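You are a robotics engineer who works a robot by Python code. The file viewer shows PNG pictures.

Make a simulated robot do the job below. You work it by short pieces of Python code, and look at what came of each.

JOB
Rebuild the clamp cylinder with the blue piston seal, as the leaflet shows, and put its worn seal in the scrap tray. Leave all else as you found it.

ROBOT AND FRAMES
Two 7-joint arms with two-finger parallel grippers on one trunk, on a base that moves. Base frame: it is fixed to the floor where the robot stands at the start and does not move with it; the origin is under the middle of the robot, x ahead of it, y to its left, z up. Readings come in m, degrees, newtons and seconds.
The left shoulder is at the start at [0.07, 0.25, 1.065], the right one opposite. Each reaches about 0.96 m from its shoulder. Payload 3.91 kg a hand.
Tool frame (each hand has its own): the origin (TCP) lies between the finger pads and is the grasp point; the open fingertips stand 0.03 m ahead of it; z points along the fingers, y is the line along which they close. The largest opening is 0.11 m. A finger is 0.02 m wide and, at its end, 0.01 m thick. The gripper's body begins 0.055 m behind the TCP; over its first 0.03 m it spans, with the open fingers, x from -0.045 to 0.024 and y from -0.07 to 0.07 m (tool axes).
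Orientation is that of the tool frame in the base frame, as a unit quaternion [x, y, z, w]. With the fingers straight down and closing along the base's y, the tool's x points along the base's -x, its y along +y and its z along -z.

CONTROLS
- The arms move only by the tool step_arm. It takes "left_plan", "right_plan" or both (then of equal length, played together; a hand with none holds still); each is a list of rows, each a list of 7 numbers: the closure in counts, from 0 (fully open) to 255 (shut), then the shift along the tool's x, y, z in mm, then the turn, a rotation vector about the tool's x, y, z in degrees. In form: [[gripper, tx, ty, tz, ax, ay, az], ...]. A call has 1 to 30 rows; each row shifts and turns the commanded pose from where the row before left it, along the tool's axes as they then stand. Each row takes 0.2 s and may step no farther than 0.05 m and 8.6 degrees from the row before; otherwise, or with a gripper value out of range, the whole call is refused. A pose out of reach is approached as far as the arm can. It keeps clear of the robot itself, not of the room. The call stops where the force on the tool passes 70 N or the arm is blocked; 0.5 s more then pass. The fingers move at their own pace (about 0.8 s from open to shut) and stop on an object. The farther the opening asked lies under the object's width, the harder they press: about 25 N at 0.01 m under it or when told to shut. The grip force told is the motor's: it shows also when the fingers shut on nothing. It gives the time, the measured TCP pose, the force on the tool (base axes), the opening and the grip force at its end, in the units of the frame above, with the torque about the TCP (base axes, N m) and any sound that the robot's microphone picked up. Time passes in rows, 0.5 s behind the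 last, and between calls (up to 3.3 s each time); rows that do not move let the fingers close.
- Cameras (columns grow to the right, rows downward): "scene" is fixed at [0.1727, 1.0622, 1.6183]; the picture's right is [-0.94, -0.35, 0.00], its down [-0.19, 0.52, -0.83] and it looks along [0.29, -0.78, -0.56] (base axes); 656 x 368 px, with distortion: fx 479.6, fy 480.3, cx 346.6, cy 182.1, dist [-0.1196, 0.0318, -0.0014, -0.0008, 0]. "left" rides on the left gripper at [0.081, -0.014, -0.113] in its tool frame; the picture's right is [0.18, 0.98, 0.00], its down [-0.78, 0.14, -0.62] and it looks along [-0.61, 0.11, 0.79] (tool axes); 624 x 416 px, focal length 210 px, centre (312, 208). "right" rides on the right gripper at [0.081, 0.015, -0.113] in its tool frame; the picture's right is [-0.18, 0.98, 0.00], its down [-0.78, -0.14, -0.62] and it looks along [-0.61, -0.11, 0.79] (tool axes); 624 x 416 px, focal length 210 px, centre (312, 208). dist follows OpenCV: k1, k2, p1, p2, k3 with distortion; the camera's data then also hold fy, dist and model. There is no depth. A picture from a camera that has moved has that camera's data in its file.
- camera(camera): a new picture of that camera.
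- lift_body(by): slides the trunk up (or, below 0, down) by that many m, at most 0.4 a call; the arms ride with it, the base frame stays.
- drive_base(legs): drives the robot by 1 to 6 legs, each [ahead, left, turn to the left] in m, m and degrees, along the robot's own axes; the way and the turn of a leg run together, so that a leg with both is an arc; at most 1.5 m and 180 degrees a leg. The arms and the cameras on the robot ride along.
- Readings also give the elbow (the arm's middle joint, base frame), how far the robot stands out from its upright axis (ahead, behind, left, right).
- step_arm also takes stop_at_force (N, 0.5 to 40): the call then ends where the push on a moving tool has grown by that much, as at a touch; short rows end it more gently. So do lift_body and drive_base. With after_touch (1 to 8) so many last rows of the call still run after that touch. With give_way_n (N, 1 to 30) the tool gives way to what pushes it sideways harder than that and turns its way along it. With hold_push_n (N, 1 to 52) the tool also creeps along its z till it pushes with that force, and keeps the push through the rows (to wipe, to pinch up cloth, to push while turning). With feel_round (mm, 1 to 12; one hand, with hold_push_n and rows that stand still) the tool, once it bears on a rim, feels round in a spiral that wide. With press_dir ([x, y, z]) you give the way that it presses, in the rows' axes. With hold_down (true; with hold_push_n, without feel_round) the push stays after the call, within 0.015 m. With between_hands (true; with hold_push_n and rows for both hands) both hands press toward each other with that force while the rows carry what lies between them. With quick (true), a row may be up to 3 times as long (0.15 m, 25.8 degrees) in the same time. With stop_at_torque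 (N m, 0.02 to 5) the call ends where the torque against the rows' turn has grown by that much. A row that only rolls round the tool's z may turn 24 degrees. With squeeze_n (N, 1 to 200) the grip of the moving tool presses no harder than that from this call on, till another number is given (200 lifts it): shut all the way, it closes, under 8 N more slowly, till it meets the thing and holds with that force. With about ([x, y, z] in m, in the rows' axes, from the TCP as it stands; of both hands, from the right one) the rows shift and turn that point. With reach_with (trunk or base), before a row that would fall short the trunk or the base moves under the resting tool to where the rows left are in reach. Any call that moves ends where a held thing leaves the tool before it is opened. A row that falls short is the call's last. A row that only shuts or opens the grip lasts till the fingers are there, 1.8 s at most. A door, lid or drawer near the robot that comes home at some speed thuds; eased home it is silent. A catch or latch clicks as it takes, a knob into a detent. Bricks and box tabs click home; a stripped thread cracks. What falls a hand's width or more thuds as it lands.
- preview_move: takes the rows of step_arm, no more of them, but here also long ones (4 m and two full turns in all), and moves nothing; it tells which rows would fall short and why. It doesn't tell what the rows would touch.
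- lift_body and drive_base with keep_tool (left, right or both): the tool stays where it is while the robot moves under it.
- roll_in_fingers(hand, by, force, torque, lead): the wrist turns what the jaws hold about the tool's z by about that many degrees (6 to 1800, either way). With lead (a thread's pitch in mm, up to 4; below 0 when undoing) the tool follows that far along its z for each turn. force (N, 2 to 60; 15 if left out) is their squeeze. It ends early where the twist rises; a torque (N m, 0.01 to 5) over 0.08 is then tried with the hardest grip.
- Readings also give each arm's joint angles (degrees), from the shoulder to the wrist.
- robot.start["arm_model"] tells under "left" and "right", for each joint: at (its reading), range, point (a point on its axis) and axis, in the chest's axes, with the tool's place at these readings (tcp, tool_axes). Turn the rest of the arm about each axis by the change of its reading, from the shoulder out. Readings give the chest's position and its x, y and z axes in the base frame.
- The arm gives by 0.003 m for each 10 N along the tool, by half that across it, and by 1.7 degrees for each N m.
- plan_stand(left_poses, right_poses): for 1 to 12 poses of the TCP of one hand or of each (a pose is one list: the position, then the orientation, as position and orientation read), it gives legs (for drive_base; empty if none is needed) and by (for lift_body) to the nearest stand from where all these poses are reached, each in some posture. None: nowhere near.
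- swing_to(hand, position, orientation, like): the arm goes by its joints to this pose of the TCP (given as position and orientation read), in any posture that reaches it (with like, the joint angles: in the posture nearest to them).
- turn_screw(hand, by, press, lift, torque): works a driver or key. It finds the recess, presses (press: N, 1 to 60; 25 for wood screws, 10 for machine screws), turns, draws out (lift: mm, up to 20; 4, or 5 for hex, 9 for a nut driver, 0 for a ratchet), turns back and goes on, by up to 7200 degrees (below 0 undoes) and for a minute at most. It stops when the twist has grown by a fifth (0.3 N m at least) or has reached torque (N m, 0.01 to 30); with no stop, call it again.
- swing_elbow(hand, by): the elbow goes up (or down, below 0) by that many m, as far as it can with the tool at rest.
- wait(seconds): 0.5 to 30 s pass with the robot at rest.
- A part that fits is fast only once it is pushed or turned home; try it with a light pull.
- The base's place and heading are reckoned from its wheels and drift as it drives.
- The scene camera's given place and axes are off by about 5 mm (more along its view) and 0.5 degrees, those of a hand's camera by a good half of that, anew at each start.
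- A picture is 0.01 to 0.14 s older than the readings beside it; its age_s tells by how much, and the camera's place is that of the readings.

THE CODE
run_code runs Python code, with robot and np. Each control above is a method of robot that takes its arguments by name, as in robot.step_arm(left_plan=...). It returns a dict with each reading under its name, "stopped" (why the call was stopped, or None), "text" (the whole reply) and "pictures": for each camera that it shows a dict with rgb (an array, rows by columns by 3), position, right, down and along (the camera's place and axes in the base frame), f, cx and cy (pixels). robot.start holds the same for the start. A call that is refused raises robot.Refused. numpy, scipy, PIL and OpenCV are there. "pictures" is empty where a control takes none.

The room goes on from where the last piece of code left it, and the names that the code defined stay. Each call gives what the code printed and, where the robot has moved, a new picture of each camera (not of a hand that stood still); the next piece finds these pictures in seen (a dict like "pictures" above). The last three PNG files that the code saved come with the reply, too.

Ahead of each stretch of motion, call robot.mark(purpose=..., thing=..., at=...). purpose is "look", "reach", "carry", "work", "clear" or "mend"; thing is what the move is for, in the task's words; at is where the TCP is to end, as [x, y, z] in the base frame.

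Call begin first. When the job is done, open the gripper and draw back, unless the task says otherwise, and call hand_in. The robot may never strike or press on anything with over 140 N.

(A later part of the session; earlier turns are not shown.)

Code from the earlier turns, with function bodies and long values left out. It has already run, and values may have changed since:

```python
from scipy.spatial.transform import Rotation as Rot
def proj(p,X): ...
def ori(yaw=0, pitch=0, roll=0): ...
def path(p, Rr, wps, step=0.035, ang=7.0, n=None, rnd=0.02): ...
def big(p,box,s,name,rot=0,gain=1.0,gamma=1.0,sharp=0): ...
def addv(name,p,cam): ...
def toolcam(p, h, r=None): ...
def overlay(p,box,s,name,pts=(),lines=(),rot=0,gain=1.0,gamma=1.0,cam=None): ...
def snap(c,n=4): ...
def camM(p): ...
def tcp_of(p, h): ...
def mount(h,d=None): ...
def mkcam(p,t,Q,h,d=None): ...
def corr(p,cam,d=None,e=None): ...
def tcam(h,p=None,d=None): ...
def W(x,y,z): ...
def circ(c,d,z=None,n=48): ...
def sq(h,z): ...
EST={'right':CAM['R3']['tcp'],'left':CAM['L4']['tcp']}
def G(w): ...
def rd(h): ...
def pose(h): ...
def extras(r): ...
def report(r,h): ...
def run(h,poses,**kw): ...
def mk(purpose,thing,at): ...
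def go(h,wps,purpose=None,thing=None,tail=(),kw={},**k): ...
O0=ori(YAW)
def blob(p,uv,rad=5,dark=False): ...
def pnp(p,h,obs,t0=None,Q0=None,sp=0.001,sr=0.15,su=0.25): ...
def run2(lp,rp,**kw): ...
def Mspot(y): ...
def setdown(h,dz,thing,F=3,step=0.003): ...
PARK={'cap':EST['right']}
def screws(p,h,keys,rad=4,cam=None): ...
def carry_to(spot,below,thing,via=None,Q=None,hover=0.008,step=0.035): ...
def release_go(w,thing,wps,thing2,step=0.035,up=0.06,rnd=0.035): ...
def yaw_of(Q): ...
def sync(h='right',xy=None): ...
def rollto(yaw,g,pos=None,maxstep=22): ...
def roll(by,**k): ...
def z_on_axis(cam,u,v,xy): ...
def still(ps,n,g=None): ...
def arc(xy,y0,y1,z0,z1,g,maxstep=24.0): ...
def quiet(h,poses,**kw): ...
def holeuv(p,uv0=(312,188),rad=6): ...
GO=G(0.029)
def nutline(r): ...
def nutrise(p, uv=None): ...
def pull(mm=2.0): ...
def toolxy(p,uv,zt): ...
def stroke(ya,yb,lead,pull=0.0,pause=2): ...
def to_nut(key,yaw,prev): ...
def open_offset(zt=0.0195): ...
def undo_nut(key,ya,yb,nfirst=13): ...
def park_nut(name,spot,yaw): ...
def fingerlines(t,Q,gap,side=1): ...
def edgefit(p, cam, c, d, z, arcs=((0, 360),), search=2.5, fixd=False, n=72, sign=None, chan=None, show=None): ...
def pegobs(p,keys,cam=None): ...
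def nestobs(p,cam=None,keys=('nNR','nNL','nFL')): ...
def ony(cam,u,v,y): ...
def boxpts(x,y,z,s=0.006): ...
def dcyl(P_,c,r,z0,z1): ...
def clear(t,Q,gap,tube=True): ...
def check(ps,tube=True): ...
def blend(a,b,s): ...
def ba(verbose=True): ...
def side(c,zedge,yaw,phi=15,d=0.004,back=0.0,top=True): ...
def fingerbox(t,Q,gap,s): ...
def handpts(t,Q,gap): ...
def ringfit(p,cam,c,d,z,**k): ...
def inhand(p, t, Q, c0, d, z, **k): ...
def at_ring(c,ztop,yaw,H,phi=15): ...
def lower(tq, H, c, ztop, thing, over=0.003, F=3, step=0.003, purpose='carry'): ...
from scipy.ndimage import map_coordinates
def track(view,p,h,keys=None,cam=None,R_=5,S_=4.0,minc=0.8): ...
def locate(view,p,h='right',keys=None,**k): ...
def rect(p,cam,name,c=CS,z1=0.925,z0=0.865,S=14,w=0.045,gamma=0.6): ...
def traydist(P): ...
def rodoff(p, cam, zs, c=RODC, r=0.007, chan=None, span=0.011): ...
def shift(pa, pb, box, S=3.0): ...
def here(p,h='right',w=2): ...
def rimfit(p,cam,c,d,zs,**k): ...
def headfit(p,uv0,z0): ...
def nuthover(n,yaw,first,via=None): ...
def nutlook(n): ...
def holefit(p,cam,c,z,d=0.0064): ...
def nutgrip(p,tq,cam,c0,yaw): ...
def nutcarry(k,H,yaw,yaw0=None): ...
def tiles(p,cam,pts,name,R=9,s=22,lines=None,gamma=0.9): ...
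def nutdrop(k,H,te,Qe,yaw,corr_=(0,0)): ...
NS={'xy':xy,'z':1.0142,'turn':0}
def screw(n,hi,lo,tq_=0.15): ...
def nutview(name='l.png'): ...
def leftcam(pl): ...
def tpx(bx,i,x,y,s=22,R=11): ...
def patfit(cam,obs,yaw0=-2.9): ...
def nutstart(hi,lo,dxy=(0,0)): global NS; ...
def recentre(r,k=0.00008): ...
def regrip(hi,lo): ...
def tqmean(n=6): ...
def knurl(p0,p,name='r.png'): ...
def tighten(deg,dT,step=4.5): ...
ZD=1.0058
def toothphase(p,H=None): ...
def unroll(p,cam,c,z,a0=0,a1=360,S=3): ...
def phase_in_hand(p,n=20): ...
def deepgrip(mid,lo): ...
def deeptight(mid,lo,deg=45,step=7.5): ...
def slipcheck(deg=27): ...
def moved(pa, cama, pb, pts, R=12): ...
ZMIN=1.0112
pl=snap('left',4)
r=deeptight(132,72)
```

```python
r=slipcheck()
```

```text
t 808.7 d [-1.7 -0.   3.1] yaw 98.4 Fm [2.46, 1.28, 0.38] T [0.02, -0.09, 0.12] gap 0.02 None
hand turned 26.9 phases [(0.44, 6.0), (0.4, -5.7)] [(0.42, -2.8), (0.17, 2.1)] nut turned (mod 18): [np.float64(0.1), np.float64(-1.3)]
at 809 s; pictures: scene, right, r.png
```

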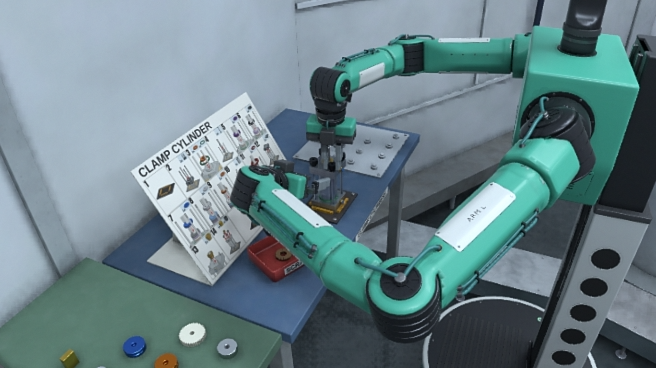

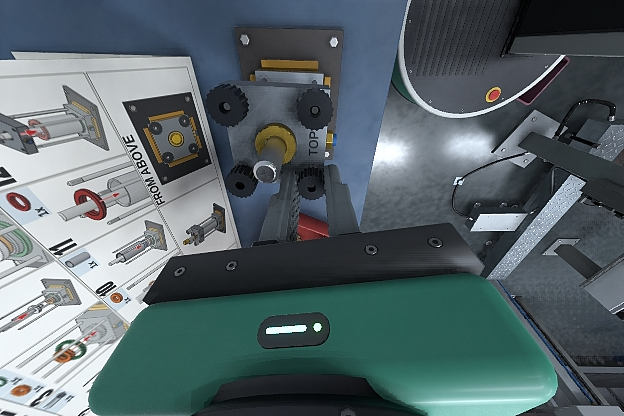

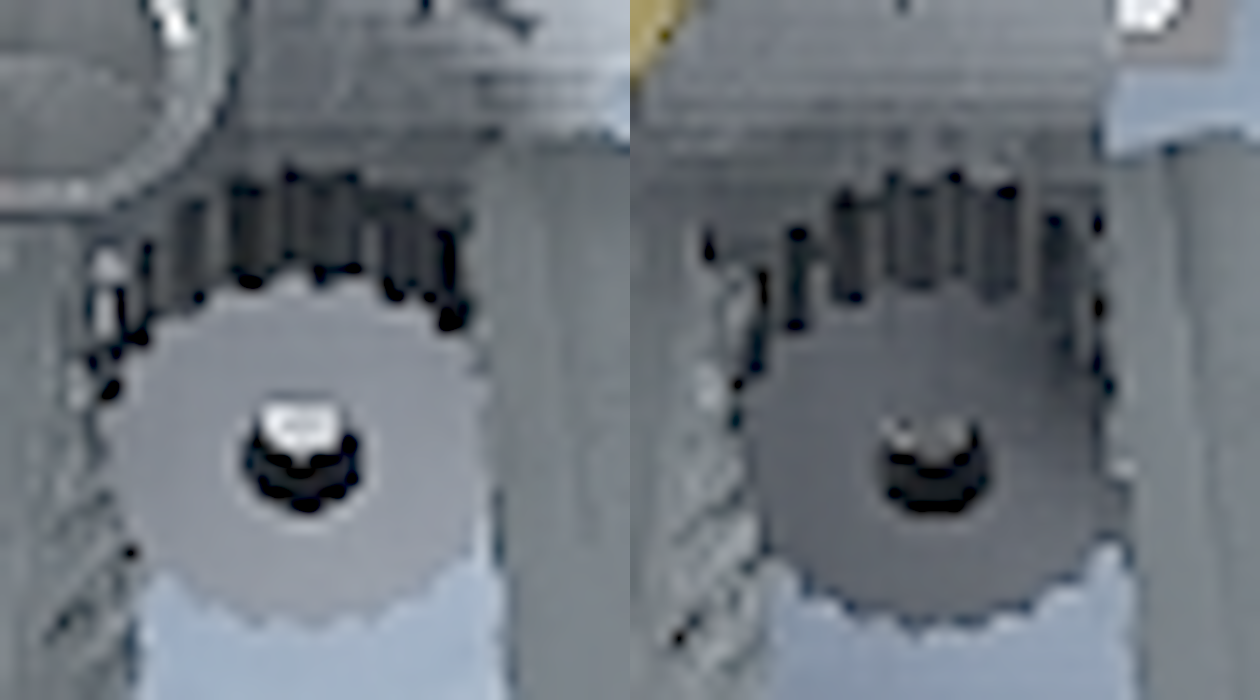

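```python
t,Q=EST['right']; y0=yaw_of(Q)
xy=np.array([0.5543,0.0843])
ps=[(GO,t,Q)]+path(t,Q,[(GO,np.r_[t[:2],1.066],ori(y0-2)),(GO,np.r_[xy,1.066],ori(83)),(GO,np.r_[xy,1.026],ori(81))],step=0.03,rnd=0.014)
check(ps[1:],False); print(len(ps)); print([p[1].round(4) for p in ps])
mk('reach','thumb nut',np.r_[xy,ZD]); r=run('right',ps)
```

```text
{'f_rod': (12, 5), 'f_tie': (14, 0)}
8
[array([0.5574, 0.1362, 1.0056]), array([0.5574, 0.1362, 1.0199]), array([0.5574, 0.1362, 1.0459]), array([0.557 , 0.1296, 1.0646]), array([0.5556, 0.1064, 1.066 ]), array([0.5544, 0.0866, 1.061 ]), array([0.5543, 0.0843, 1.0377]), array([0.5543, 0.0843, 1.026 ])]
right t=811.0 read [0.5543 0.0855 1.0292] d_est(mm) [0.  1.2 3.2] drot [-0.67 -0.27  0.4 ] F [-0.4, -0.5, 0.4] T [-0.01, 0.03, 0.01] gap 0.0287 grip 0.1 stopped None
at 811 s; pictures: scene, right
```

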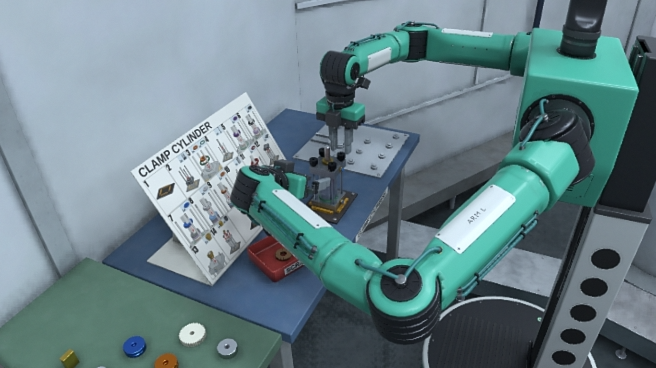

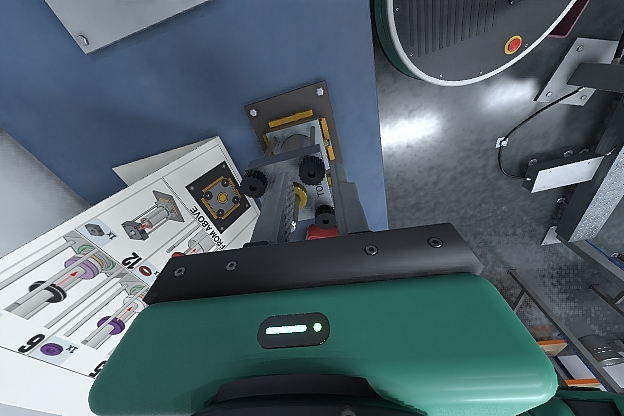

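```python
p=snap('right',3); te,Qe=here(p); cam=mkcam(p,te,Qe,'right')
print(te,yaw_of(Qe))
pts=[np.r_[te[:2],0.990]]
print(proj(cam,np.r_[te[:2],0.990]), proj(cam,np.r_[xy,0.990]))
from PIL import Image, ImageDraw
im=Image.fromarray(p['rgb']).crop((230,120,400,260)).resize((170*7,140*7),Image.BICUBIC)
im=Image.fromarray((255*(np.array(im)/255.)**0.6).astype(np.uint8))
d=ImageDraw.Draw(im)
for a in np.linspace(0,2*np.pi,40):
    u=proj(cam,np.r_[te[:2]+0.0105*np.array([np.cos(a),np.sin(a)]),0.990])[0]
    x,y=(u[0]+0.5-230)*7,(u[1]+0.5-120)*7; d.ellipse((x-2,y-2,x+2,y+2),fill=(255,0,0))
im.save('r.png')
```

```text
[0.5539 0.0837 1.0281] 81.26626720936666
[[311.8879 173.1783]] [[311.6194 173.9706]]
at 811 s; pictures: r.png
```

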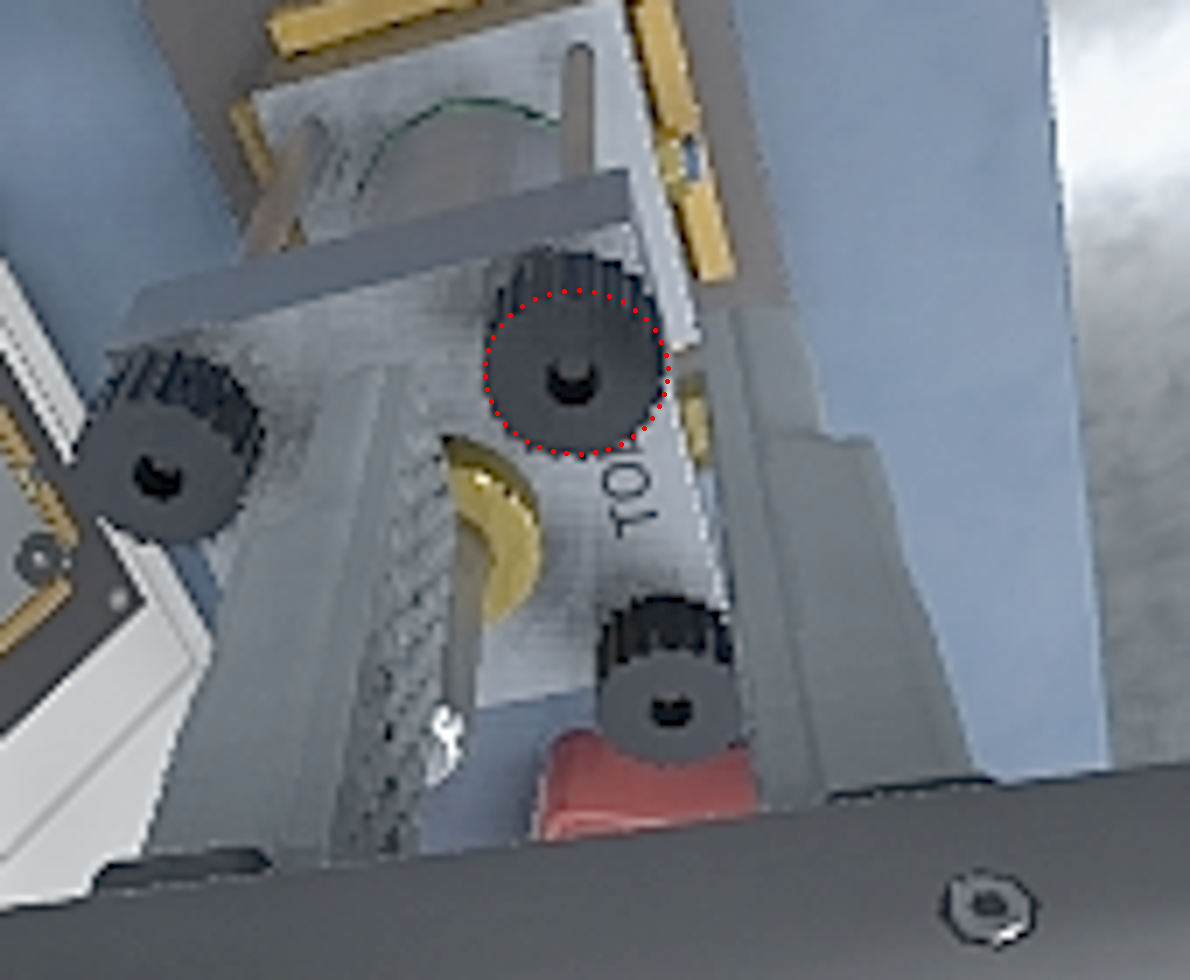

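```python
t,Q=EST['right']; NS['xy']=xy.copy()
ps=path(t,Q,[(GO,np.r_[xy,ZD],Q)],step=0.012); ps=still(ps,1); ps+=[(255,ps[-1][1],Q)]
r=run('right',ps)
mk('work','thumb nut',np.r_[xy,ZD])
pa=snap('right',3)
r=tighten(42,0.4,step=7.0)
```

```text
right t=812.3 read [0.5534 0.0848 1.0097] d_est(mm) [-0.9  0.5  3.9] drot [-0.82 -0.1   0.56] F [-1.3, -0.3, 0.1] T [0.02, -0.03, 0.02] gap 0.0195 grip 25.0 stopped None
t 814.6 d [-1.   0.4  3.4] yaw 39.4 Fm [-1.47, 0.76, -0.37] T [0.12, 0.2, -0.08] gap 0.0195 None
at 815 s; pictures: scene, right
```

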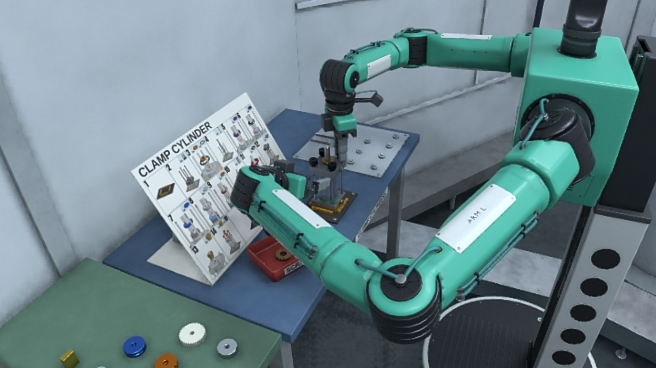

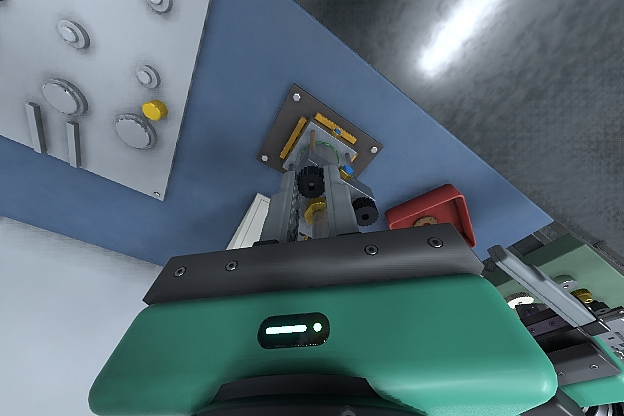

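```python
pb=snap('right',5)
ya,yb=[yaw_of(Rot.from_quat(P_['read']['right_orientation'])) for P_ in (pa,pb)]; a,b=phase_in_hand(pa),phase_in_hand(pb); dy=(ya-yb)%360
print('hand turned',round(dy,1),'phases',a,b,'nut turned (mod 18):',[round((bb[1]-aa[1]+dy+4)%18-4,1) for aa,bb in zip(a,b)])
r=slipcheck()
```

```text
hand turned 42.2 phases [(0.25, -5.9), (0.3, -0.9)] [(0.07, 4.2), (0.28, -0.9)] nut turned (mod 18): [np.float64(-1.7), np.float64(6.2)]
t 815.5 d [-0.9  0.3  3.5] yaw 32.4 Fm None T [0.16, 0.06, -0.05] gap 0.0194 stopped in row 3 (right hand): the torque grew by the amount asked; the commanded pose is now the measured one
  >> ['stopped in row 3 (right hand): the torque grew by the amount asked; the commanded pose is now the measured one']
hand turned 7.0 phases [(0.11, 4.0), (0.28, -0.8)] [(0.04, 3.2), (0.31, -8.9)] nut turned (mod 18): [np.float64(6.2), np.float64(-1.1)]
at 816 s; pictures: scene, right, r.png
```

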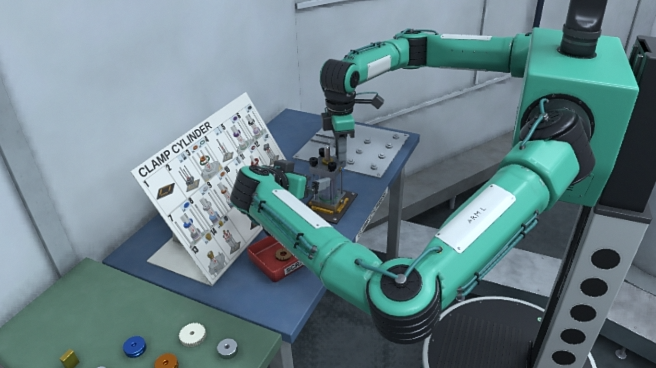

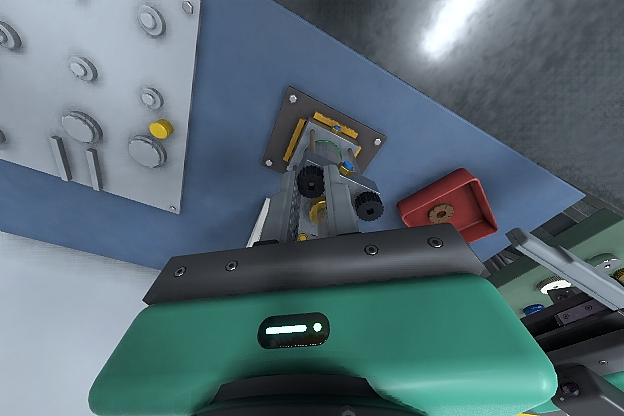

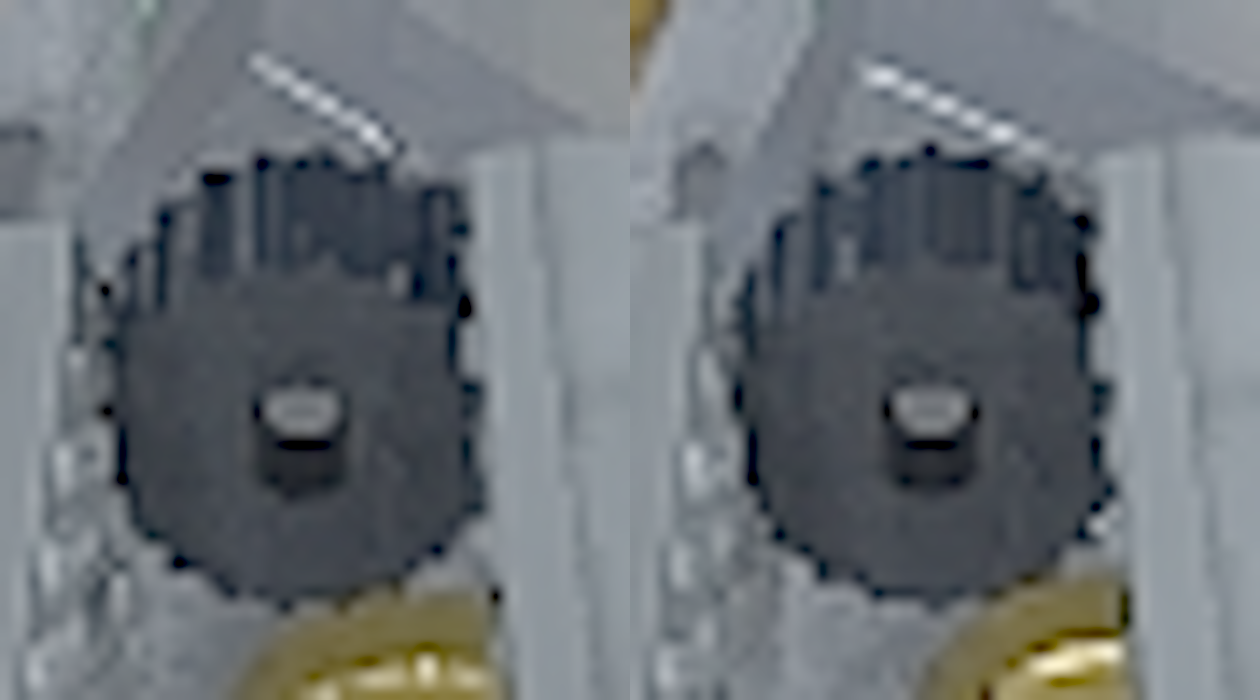

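```python
def phase2(p,zt,n=20,cc=(0.0,-0.0005)):
    ct=tcam('right',p); g=p['rgb'].astype(float).mean(2); out=[]
    for a0,a1,z in ((125,235,zt),(-50,50,zt+0.0105)):
        A=np.radians(np.arange(a0,a1,1.0)); R_=np.arange(0.008,0.0125,0.00005)
        X=np.stack([cc[0]+R_[:,None]*np.cos(A),cc[1]+R_[:,None]*np.sin(A),np.full((len(R_),len(A)),z)],-1)
        u=proj(ct,X.reshape(-1,3)); v=map_coordinates(g,[u[:,1],u[:,0]],order=3).reshape(len(R_),len(A))
        lo=v[:8].mean(0); hi=v[-8:].mean(0); fr=np.clip((v-lo)/np.maximum(hi-lo,15),0,1); rad=(1-fr).sum(0)*0.05; w=np.clip(hi-lo,0,40)/40*np.hanning(len(A))**0.5
        B=np.c_[np.cos(n*A),np.sin(n*A),np.vander(A-A.mean(),5)]; c=np.linalg.lstsq(B*w[:,None],rad*w,rcond=None)[0]
        out.append((round(float(np.hypot(*c[:2])),2),round(float(np.degrees(np.arctan2(c[1],c[0]))/n),1)))
    return out
pc=snap('right',5)
for P_ in (pa,pb,pc): print(round(yaw_of(Rot.from_quat(P_['read']['right_orientation'])),1),[phase2(P_,z) for z in (0.0155,0.017)])
pl=snap('left',5); Image.fromarray(pl['rgb']).save('l0.png')
big(pl,(230,90,400,290),5,'l.png',gamma=0.7)
```

```text
81.6 [[(0.38, 2.8), (0.73, -6.8)], [(0.51, 3.0), (0.15, 8.8)]]
39.4 [[(0.22, -4.9), (0.53, 1.5)], [(0.34, -3.3), (0.31, 3.4)]]
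32.4 [[(0.09, -0.9), (0.29, -6.7)], [(0.36, 8.5), (0.1, -3.5)]]
at 816 s; pictures: l0.png, l.png
```

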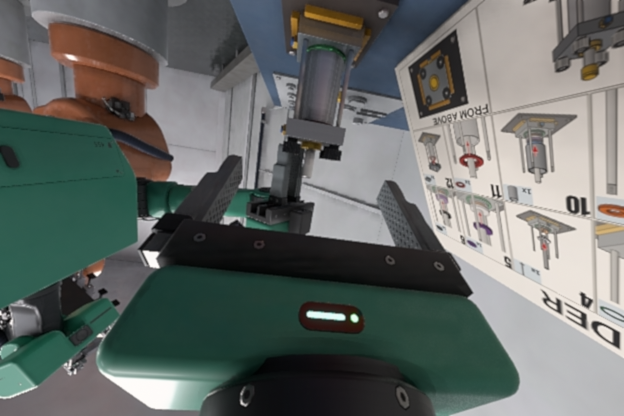

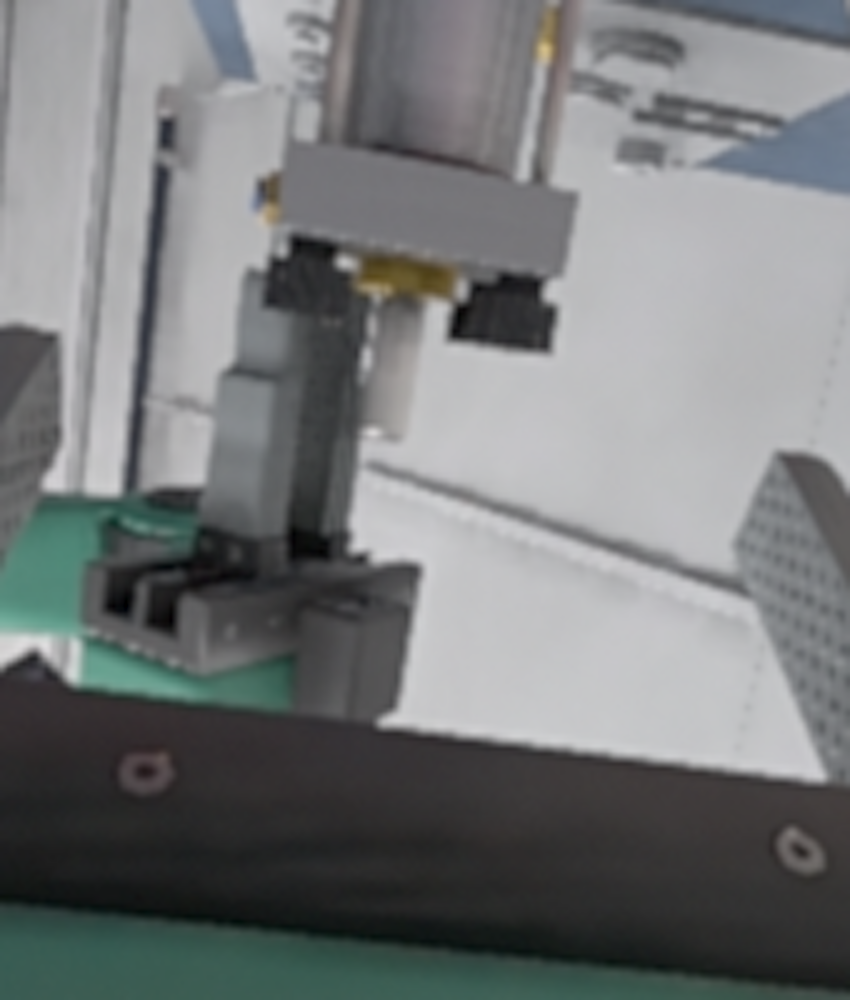

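```python
t,Q=EST['right']; y0=yaw_of(Q); tc=PARK['cap'][0].copy(); g=G(0.034); yw=yaw_of(O0)
mid=np.array([0.585,-0.005,1.025])
wps=[(GO,np.r_[t[:2],1.05],ori(y0-2)),(g,mid,ori(y0+0.55*(yw-y0))),(g,tc+[0,0.004,0.065],ori(y0+0.95*(yw-y0))),(g,tc+[0,0,0.024],O0)]
ps=[(GO,t,Q)]+path(t,Q,wps,step=0.036,ang=7.5,rnd=0.02); check(ps[1:],False); print(len(ps),[p[1].round(3) for p in ps])
mk('reach','yellow cap',tc); r=run('right',ps)
p,tq,cam=nutlook('cap'); print(tq[0],yaw_of(tq[1]))
```

```text
{'f_rod': (20, 0), 'f_tie': (17, 0), 'f_table': (35, 9)}
11 [array([0.554, 0.084, 1.006]), array([0.554, 0.084, 1.024]), array([0.557, 0.075, 1.046]), array([0.568, 0.045, 1.039]), array([0.578, 0.014, 1.03 ]), array([ 0.589, -0.013,  1.016]), array([ 0.601, -0.036,  0.994]), array([ 0.613, -0.058,  0.971]), array([ 0.624, -0.08 ,  0.947]), array([ 0.627, -0.089,  0.917]), array([ 0.627, -0.09 ,  0.902])]
right t=818.4 read [ 0.6282 -0.0902  0.9072] d_est(mm) [ 0.8 -0.2  5.7] drot [-0.58 -0.1   0.32] F [-0.4, 0.8, 0.1] T [0.01, 0.03, -0.03] gap 0.0342 grip 0.0 stopped None
doubt C1 0.03735044439023413 0.337011527373268
['A2', 'A3', 'B1', 'B2', 'B3']
pnp d(mm) [-0.08  0.15  1.02] drot [-0.03  0.12 -0.03] sd [0.21 0.19 0.38] res [-0.1  0.1 -0.1 -0.2 -0.  -0.   0.1  0.2  0.1 -0. ]
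[ 0.6277 -0.0896  0.9064] -2.89799380569421
at 818 s; pictures: scene, right
```

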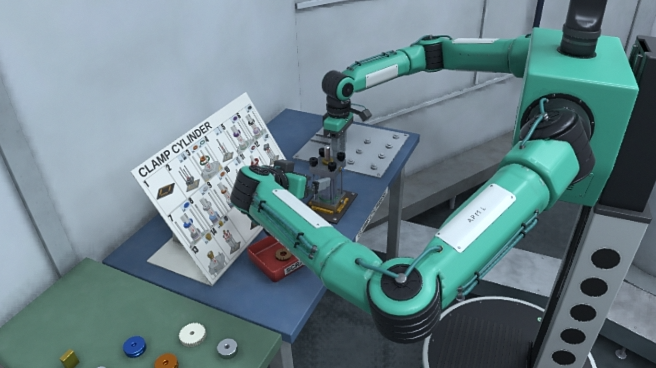

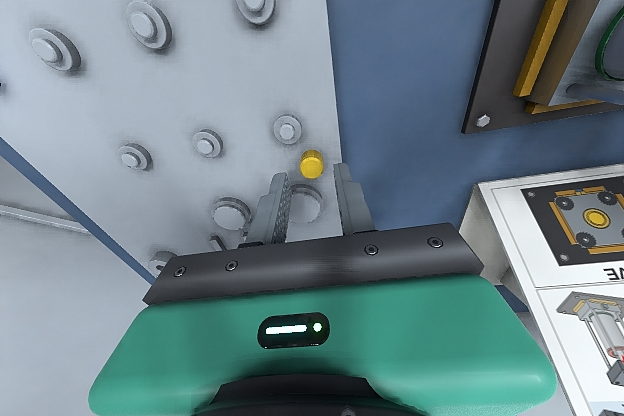

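```python
PCAP=p
for z in (0.860,0.862,0.864):
    print(z,edgefit(p,cam,tc,0.020,z,arcs=((-90,90),),chan=(0.5,0.5,-1),sign=-1))
for z in (0.845,0.847):
    print(z,edgefit(p,cam,tc,0.020,z,arcs=((90,270),),chan=(0.5,0.5,-1),sign=-1))
def circ(c,d,z): 
    A=np.linspace(0,2*np.pi,50); return np.c_[c[0]+d/2*np.cos(A),c[1]+d/2*np.sin(A),np.full(50,z)]
overlay(p,(275,125,350,200),12,'r.png',lines=[circ(tc,0.020,0.8623),circ(tc,0.020,0.846)],cam=cam)
big(p,(275,125,350,200),12,'r2.png')
```

```text
0.86 (array([ 0.6274, -0.0903]), np.float64(0.019607395351051816), 0.08228539493955275)
0.862 (array([ 0.6264, -0.09  ]), np.float64(0.019345832475181565), 0.08111662934173108)
0.864 (array([ 0.6254, -0.0898]), np.float64(0.019113721596875355), 0.07995800860092879)
0.845 (array([ 0.6274, -0.0902]), np.float64(0.019428912589521737), 0.07241514046518266)
0.847 (array([ 0.6265, -0.09  ]), np.float64(0.01923840025586537), 0.07653972511751411)
at 818 s; pictures: r.png, r2.png
```

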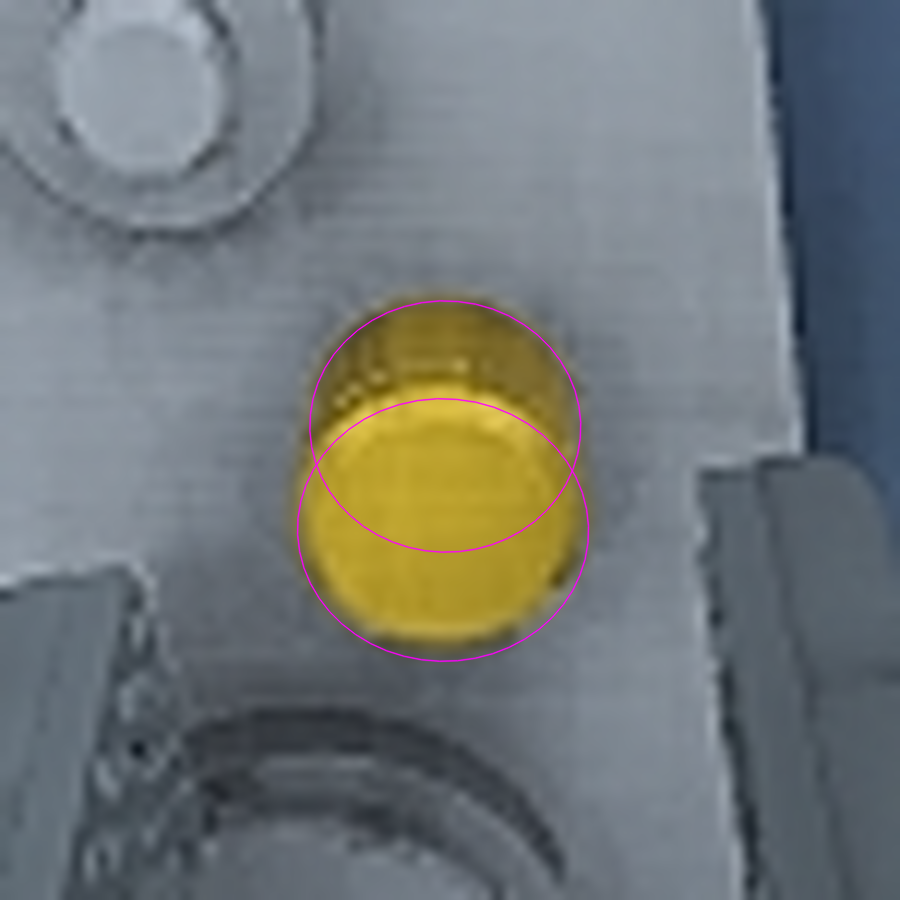

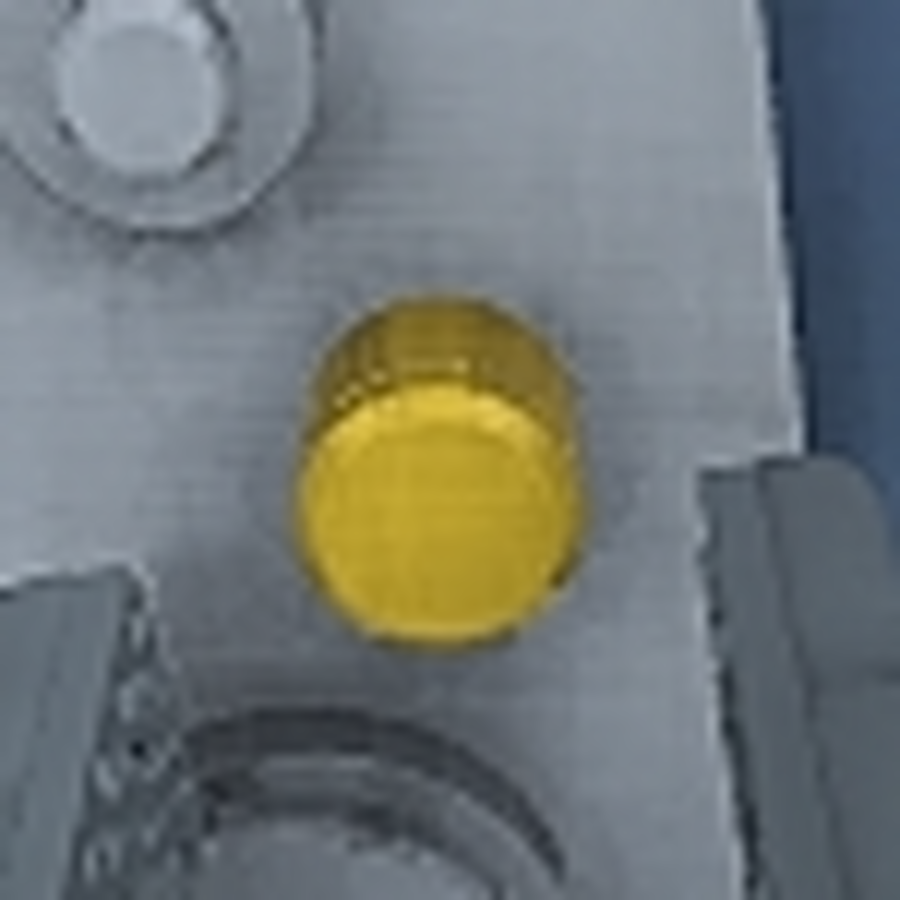

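```python
EST['right']=(np.array([0.6277,-0.0897,0.9062]),O0)
tg=np.array([0.6273,-0.0902,0.8768])
ps=path(*EST['right'],[(G(0.034),tg,O0)],step=0.014); ps=still(ps,1); ps+=[(255,tg,O0)]
r=run('right',ps)
p,tq,cam=nutlook('cap'); print(tq[0],yaw_of(tq[1]))
for z in (0.860,0.861):
    print(z,edgefit(p,cam,tg,0.0196,z,arcs=((-60,60),),chan=(0.5,0.5,-1),sign=-1,fixd=True))
print(edgefit(p,cam,tg,0.0196,0.8455,arcs=((120,240),),chan=(0.5,0.5,-1),sign=-1,fixd=True))
big(p,(270,140,350,220),12,'r2.png'); PCAP2=p
```

```text
right t=820.1 read [ 0.6278 -0.0902  0.8771] d_est(mm) [0.5 0.  0.3] drot [-0.58 -0.1   0.32] F [0.8, -0.2, -0.1] T [-0.01, 0.01, 0.0] gap 0.0192 grip 24.8 stopped None
['A2', 'B1', 'B2', 'B3']
pnp d(mm) [-0.41 -0.18 -0.22] drot [-0.02  0.01 -0.02] sd [0.15 0.17 0.32] res [-0.  -0.  -0.1 -0.1  0.3  0.2 -0.1 -0.1]
[ 0.6271 -0.0905  0.8767] -2.906654389805362
0.86 (array([ 0.6281, -0.0913]), 0.0196, 0.08227051279454993)
0.861 (array([ 0.6273, -0.0912]), 0.0196, 0.10103974495538363)
(array([ 0.6275, -0.0912]), 0.0196, 0.08000443907279564)
at 820 s; pictures: scene, right, r2.png
```

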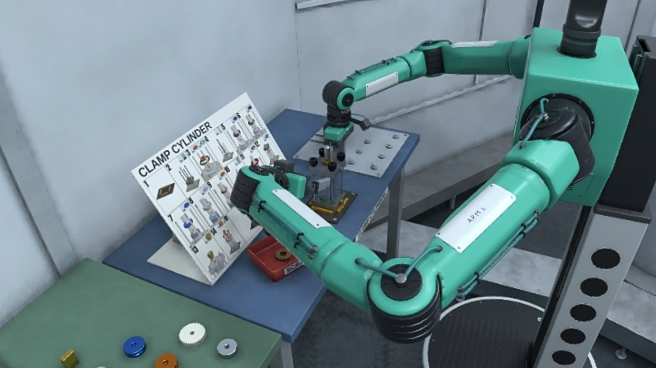

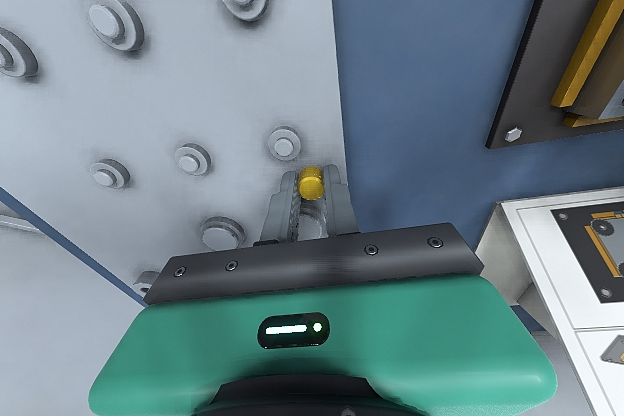

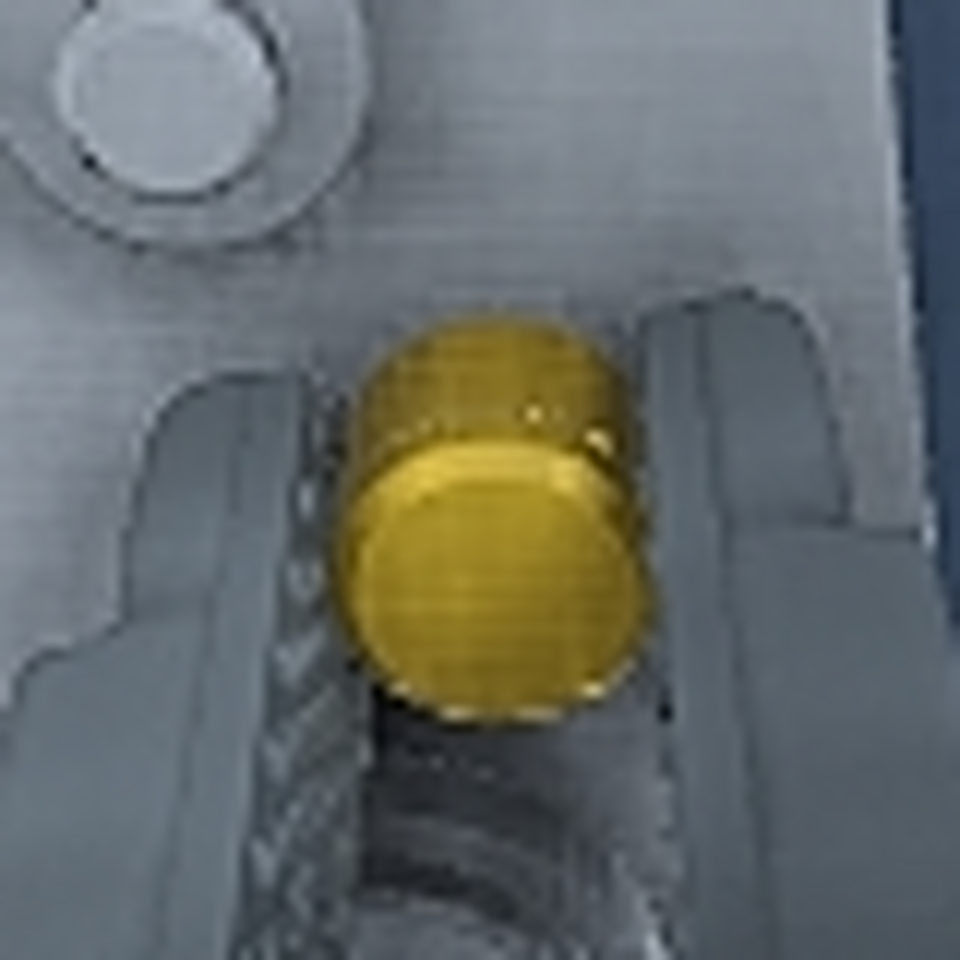

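```python
EST['right']=(np.array([0.6273,-0.0903,0.8768]),O0)
t,Q=EST['right']; th=np.array([0.5813,0.1093,1.058])
wps=[(255,t+[0,0,0.09],O0),(255,np.array([0.598,0.02,1.078]),O0),(255,np.r_[th[:2],1.078],O0),(255,th,O0)]
ps=path(t,Q,wps,step=0.034,rnd=0.03); print(len(ps),[p[1].round(3) for p in ps]); check(ps[1:],False)
mk('carry','yellow cap',[0.5813,0.1093,1.040]); r=run('right',ps)
p=snap('right',5); pl=snap('left',5)
```

```text
12 [array([ 0.627, -0.09 ,  0.895]), array([ 0.627, -0.09 ,  0.928]), array([ 0.626, -0.087,  0.959]), array([ 0.622, -0.072,  0.985]), array([ 0.616, -0.049,  1.008]), array([ 0.61 , -0.027,  1.031]), array([ 0.604, -0.004,  1.054]), array([0.598, 0.02 , 1.072]), array([0.592, 0.05 , 1.078]), array([0.586, 0.083, 1.078]), array([0.581, 0.109, 1.07 ]), array([0.581, 0.109, 1.058])]
{'f_rod': (17, 10)}
right t=822.9 read [0.5802 0.1092 1.0555] d_est(mm) [-1.1 -0.1 -2.5] drot [-0.58 -0.1   0.32] F [-0.6, -0.2, -0.3] T [0.01, 0.02, -0.05] gap 0.0192 grip 25.3 stopped None
at 823 s; pictures: scene, right
```

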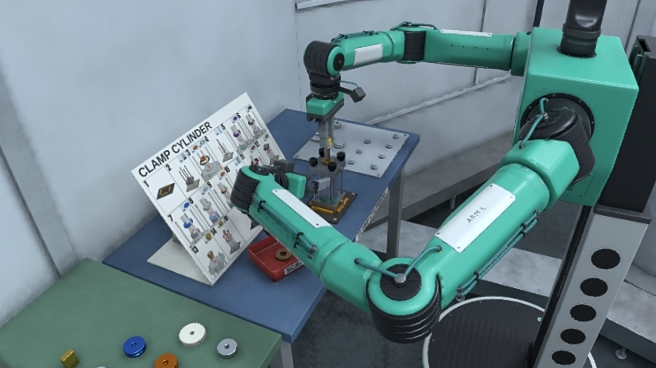

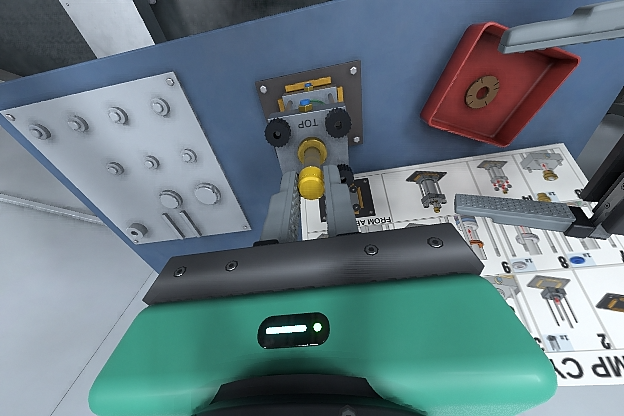

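```python
tq=locate('R11',p); cam=mkcam(p,*tq,'right'); print(tq[0])
lc=leftcam(pl); print(lc['position'])
c0=np.array([0.5815,0.1088])
rect(pl,lc,'l.png',c=c0,z1=1.05,z0=0.965,S=11,w=0.04)
print('left: rod'); o1=rodoff(pl,lc,np.arange(1.005,1.017,0.0005),c=c0)
print('left: cap'); o2=rodoff(pl,lc,np.arange(1.0245,1.027,0.0003),c=c0,r=0.0098,chan=(0.5,0.5,-1),span=0.015)
print('left: cap'); o2=rodoff(pl,lc,np.arange(1.028,1.037,0.0005),c=c0,r=0.0098,chan=(0.5,0.5,-1),span=0.015)
print('right: rod'); o3=rodoff(p,cam,np.arange(0.992,1.006,0.0005),c=c0)
big(p,(275,130,350,210),12,'r2.png',gamma=0.8)
rect(p,cam,'r.png',c=c0,z1=1.06,z0=0.965,S=10,w=0.03)
```

```text
tracked ['nFL', 'nNL', 'nNR']
pnp d(mm) [-0.07 -0.38 -1.21] drot [-0.04 -0.01  0.1 ] sd [0.5  0.52 0.78] res [ 0.  -0.1 -0.3 -0.1  0.2  0.1]
  true-est mm [-0.5 -0.4 -2.4] rot [-0.32 -0.05  0.23]
[0.5808 0.1089 1.0556]
tracked ['jNL', 'kNL', 'nNR', 'cNL', 'bNL', 'nFL']
pnp d(mm) [0.09 1.85 1.23] drot [-0.03 -0.12 -0.01] sd [0.47 0.98 0.64] res [-0.6 -0.3 -0.1 -0.1 -0.   0.2  0.9  0.2 -0.4 -0.2  0.8  0.2]
  true-est mm [0.1 3.  1.7] rot [-0.14 -0.22  0.03]
[0.5798 0.4044 0.9959]
left: rod
  edges mm -6.3 7.2 mid 0.45 lat [-1.   -0.01]
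left: cap
  edges mm -7.9 10.4 mid 1.25 lat [-1.   -0.01]
left: cap
  edges mm -7.05 11.45 mid 2.2 lat [-1.   -0.01]
right: rod
  edges mm -9.1 7.55 mid -0.78 lat [-0.24 -0.97]
at 823 s; pictures: l.png, r2.png, r.png
```

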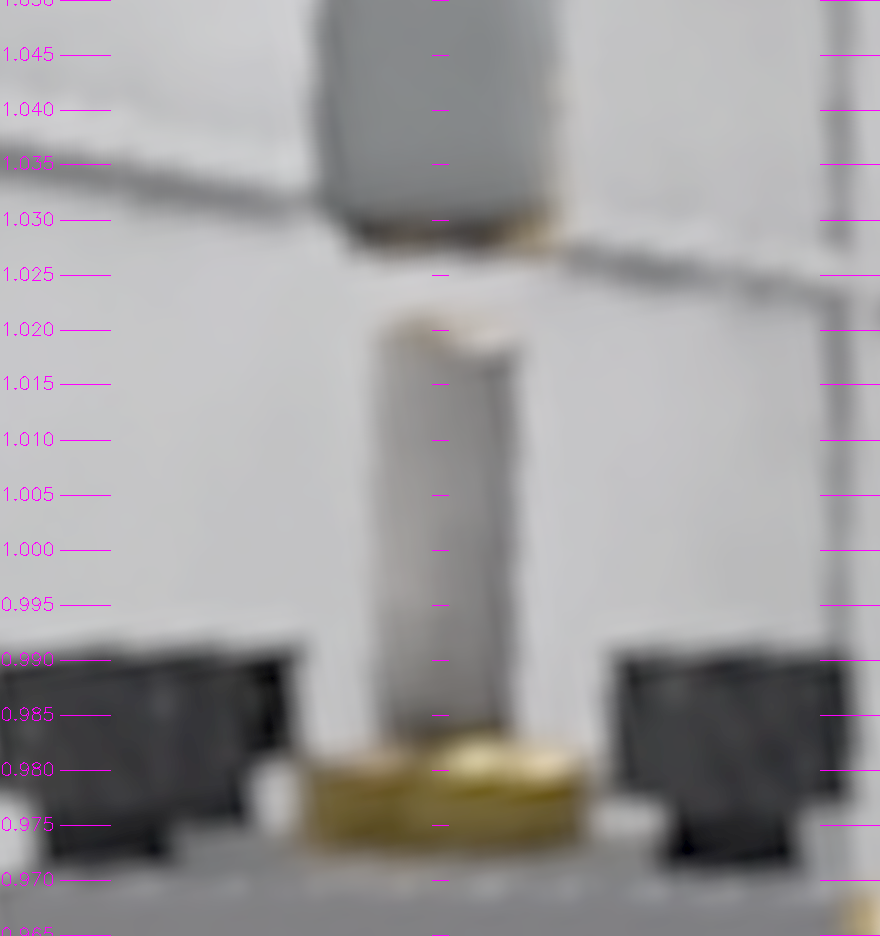

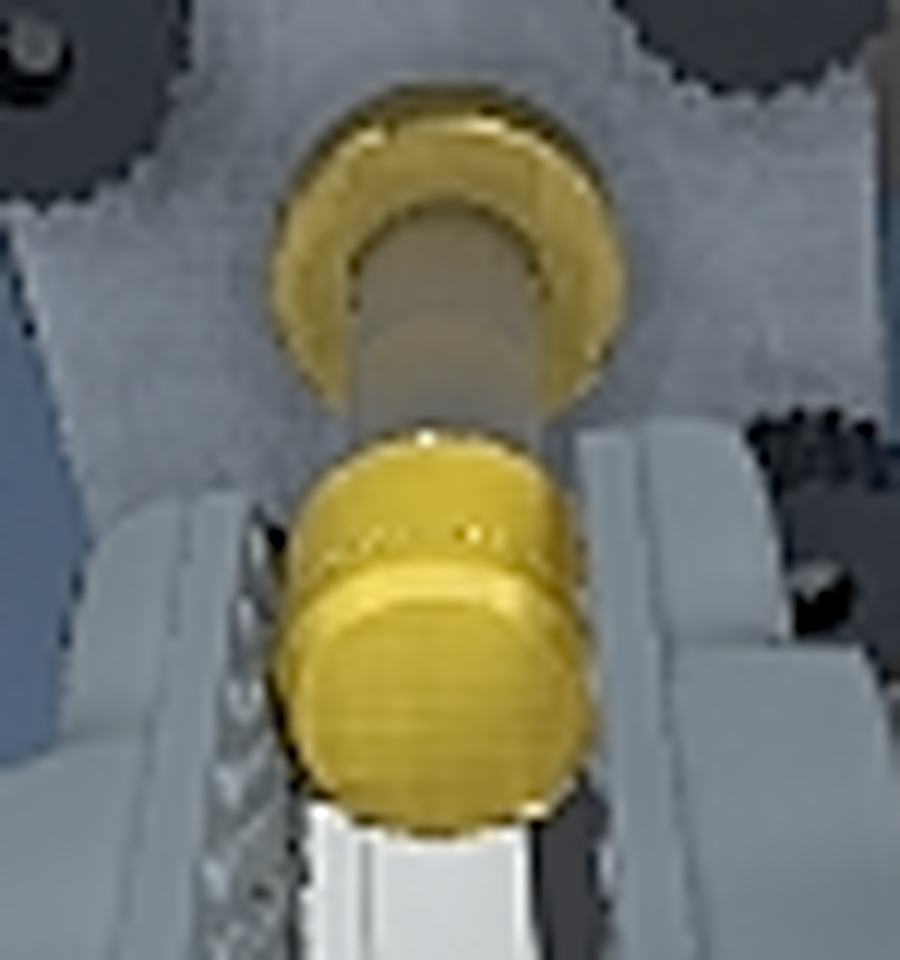

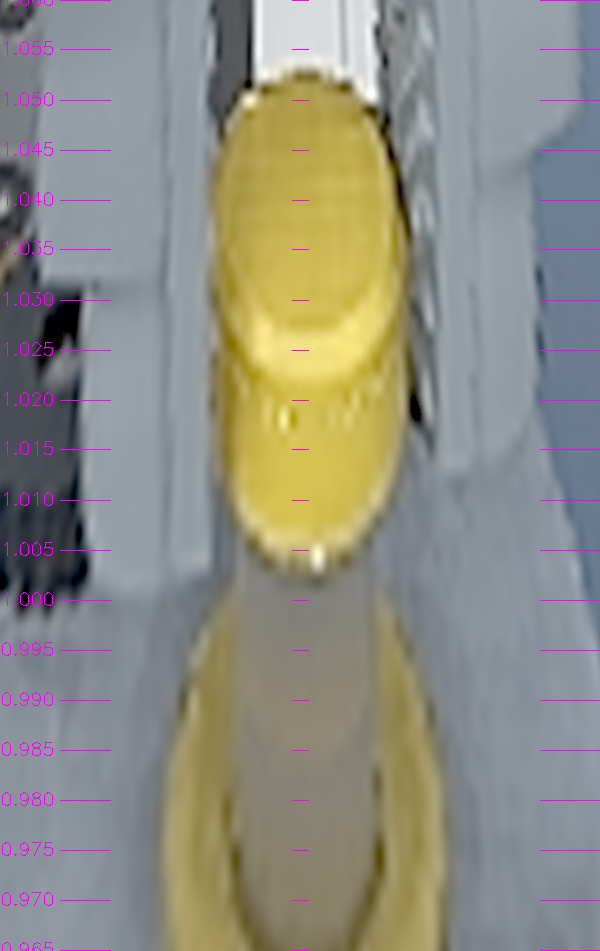

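```python
EST['right']=(np.array([0.5808,0.1089,1.0562]),O0)
t=EST['right'][0]; t1=t+[0.0005,0.0005,-0.003]
ps=[(255,t1,O0)]+[(255,t1-[0,0,0.0025*(i+1)],O0) for i in range(6)]
r=run('right',ps,stop_at_force=5); extras(r)
if r['stopped']: EST['right']=(np.r_[t1[:2],rd('right')[0][2]],O0)
pl=snap('left',5); rect(pl,lc,'l.png',c=c0,z1=1.05,z0=0.965,S=11,w=0.04)
p=snap('right',3); big(p,(275,130,350,210),12,'r2.png',gamma=0.8)
```

```text
right t=824.6 read [0.5813 0.1105 1.0392] d_est(mm) [0.  1.1 1. ] drot [-0.69 -0.21  0.32] F [0.2, -0.6, 3.5] T [-0.06, 0.03, -0.03] gap 0.0192 grip 25.6 stopped None
at 825 s; pictures: scene, right, l.png, r2.png
```

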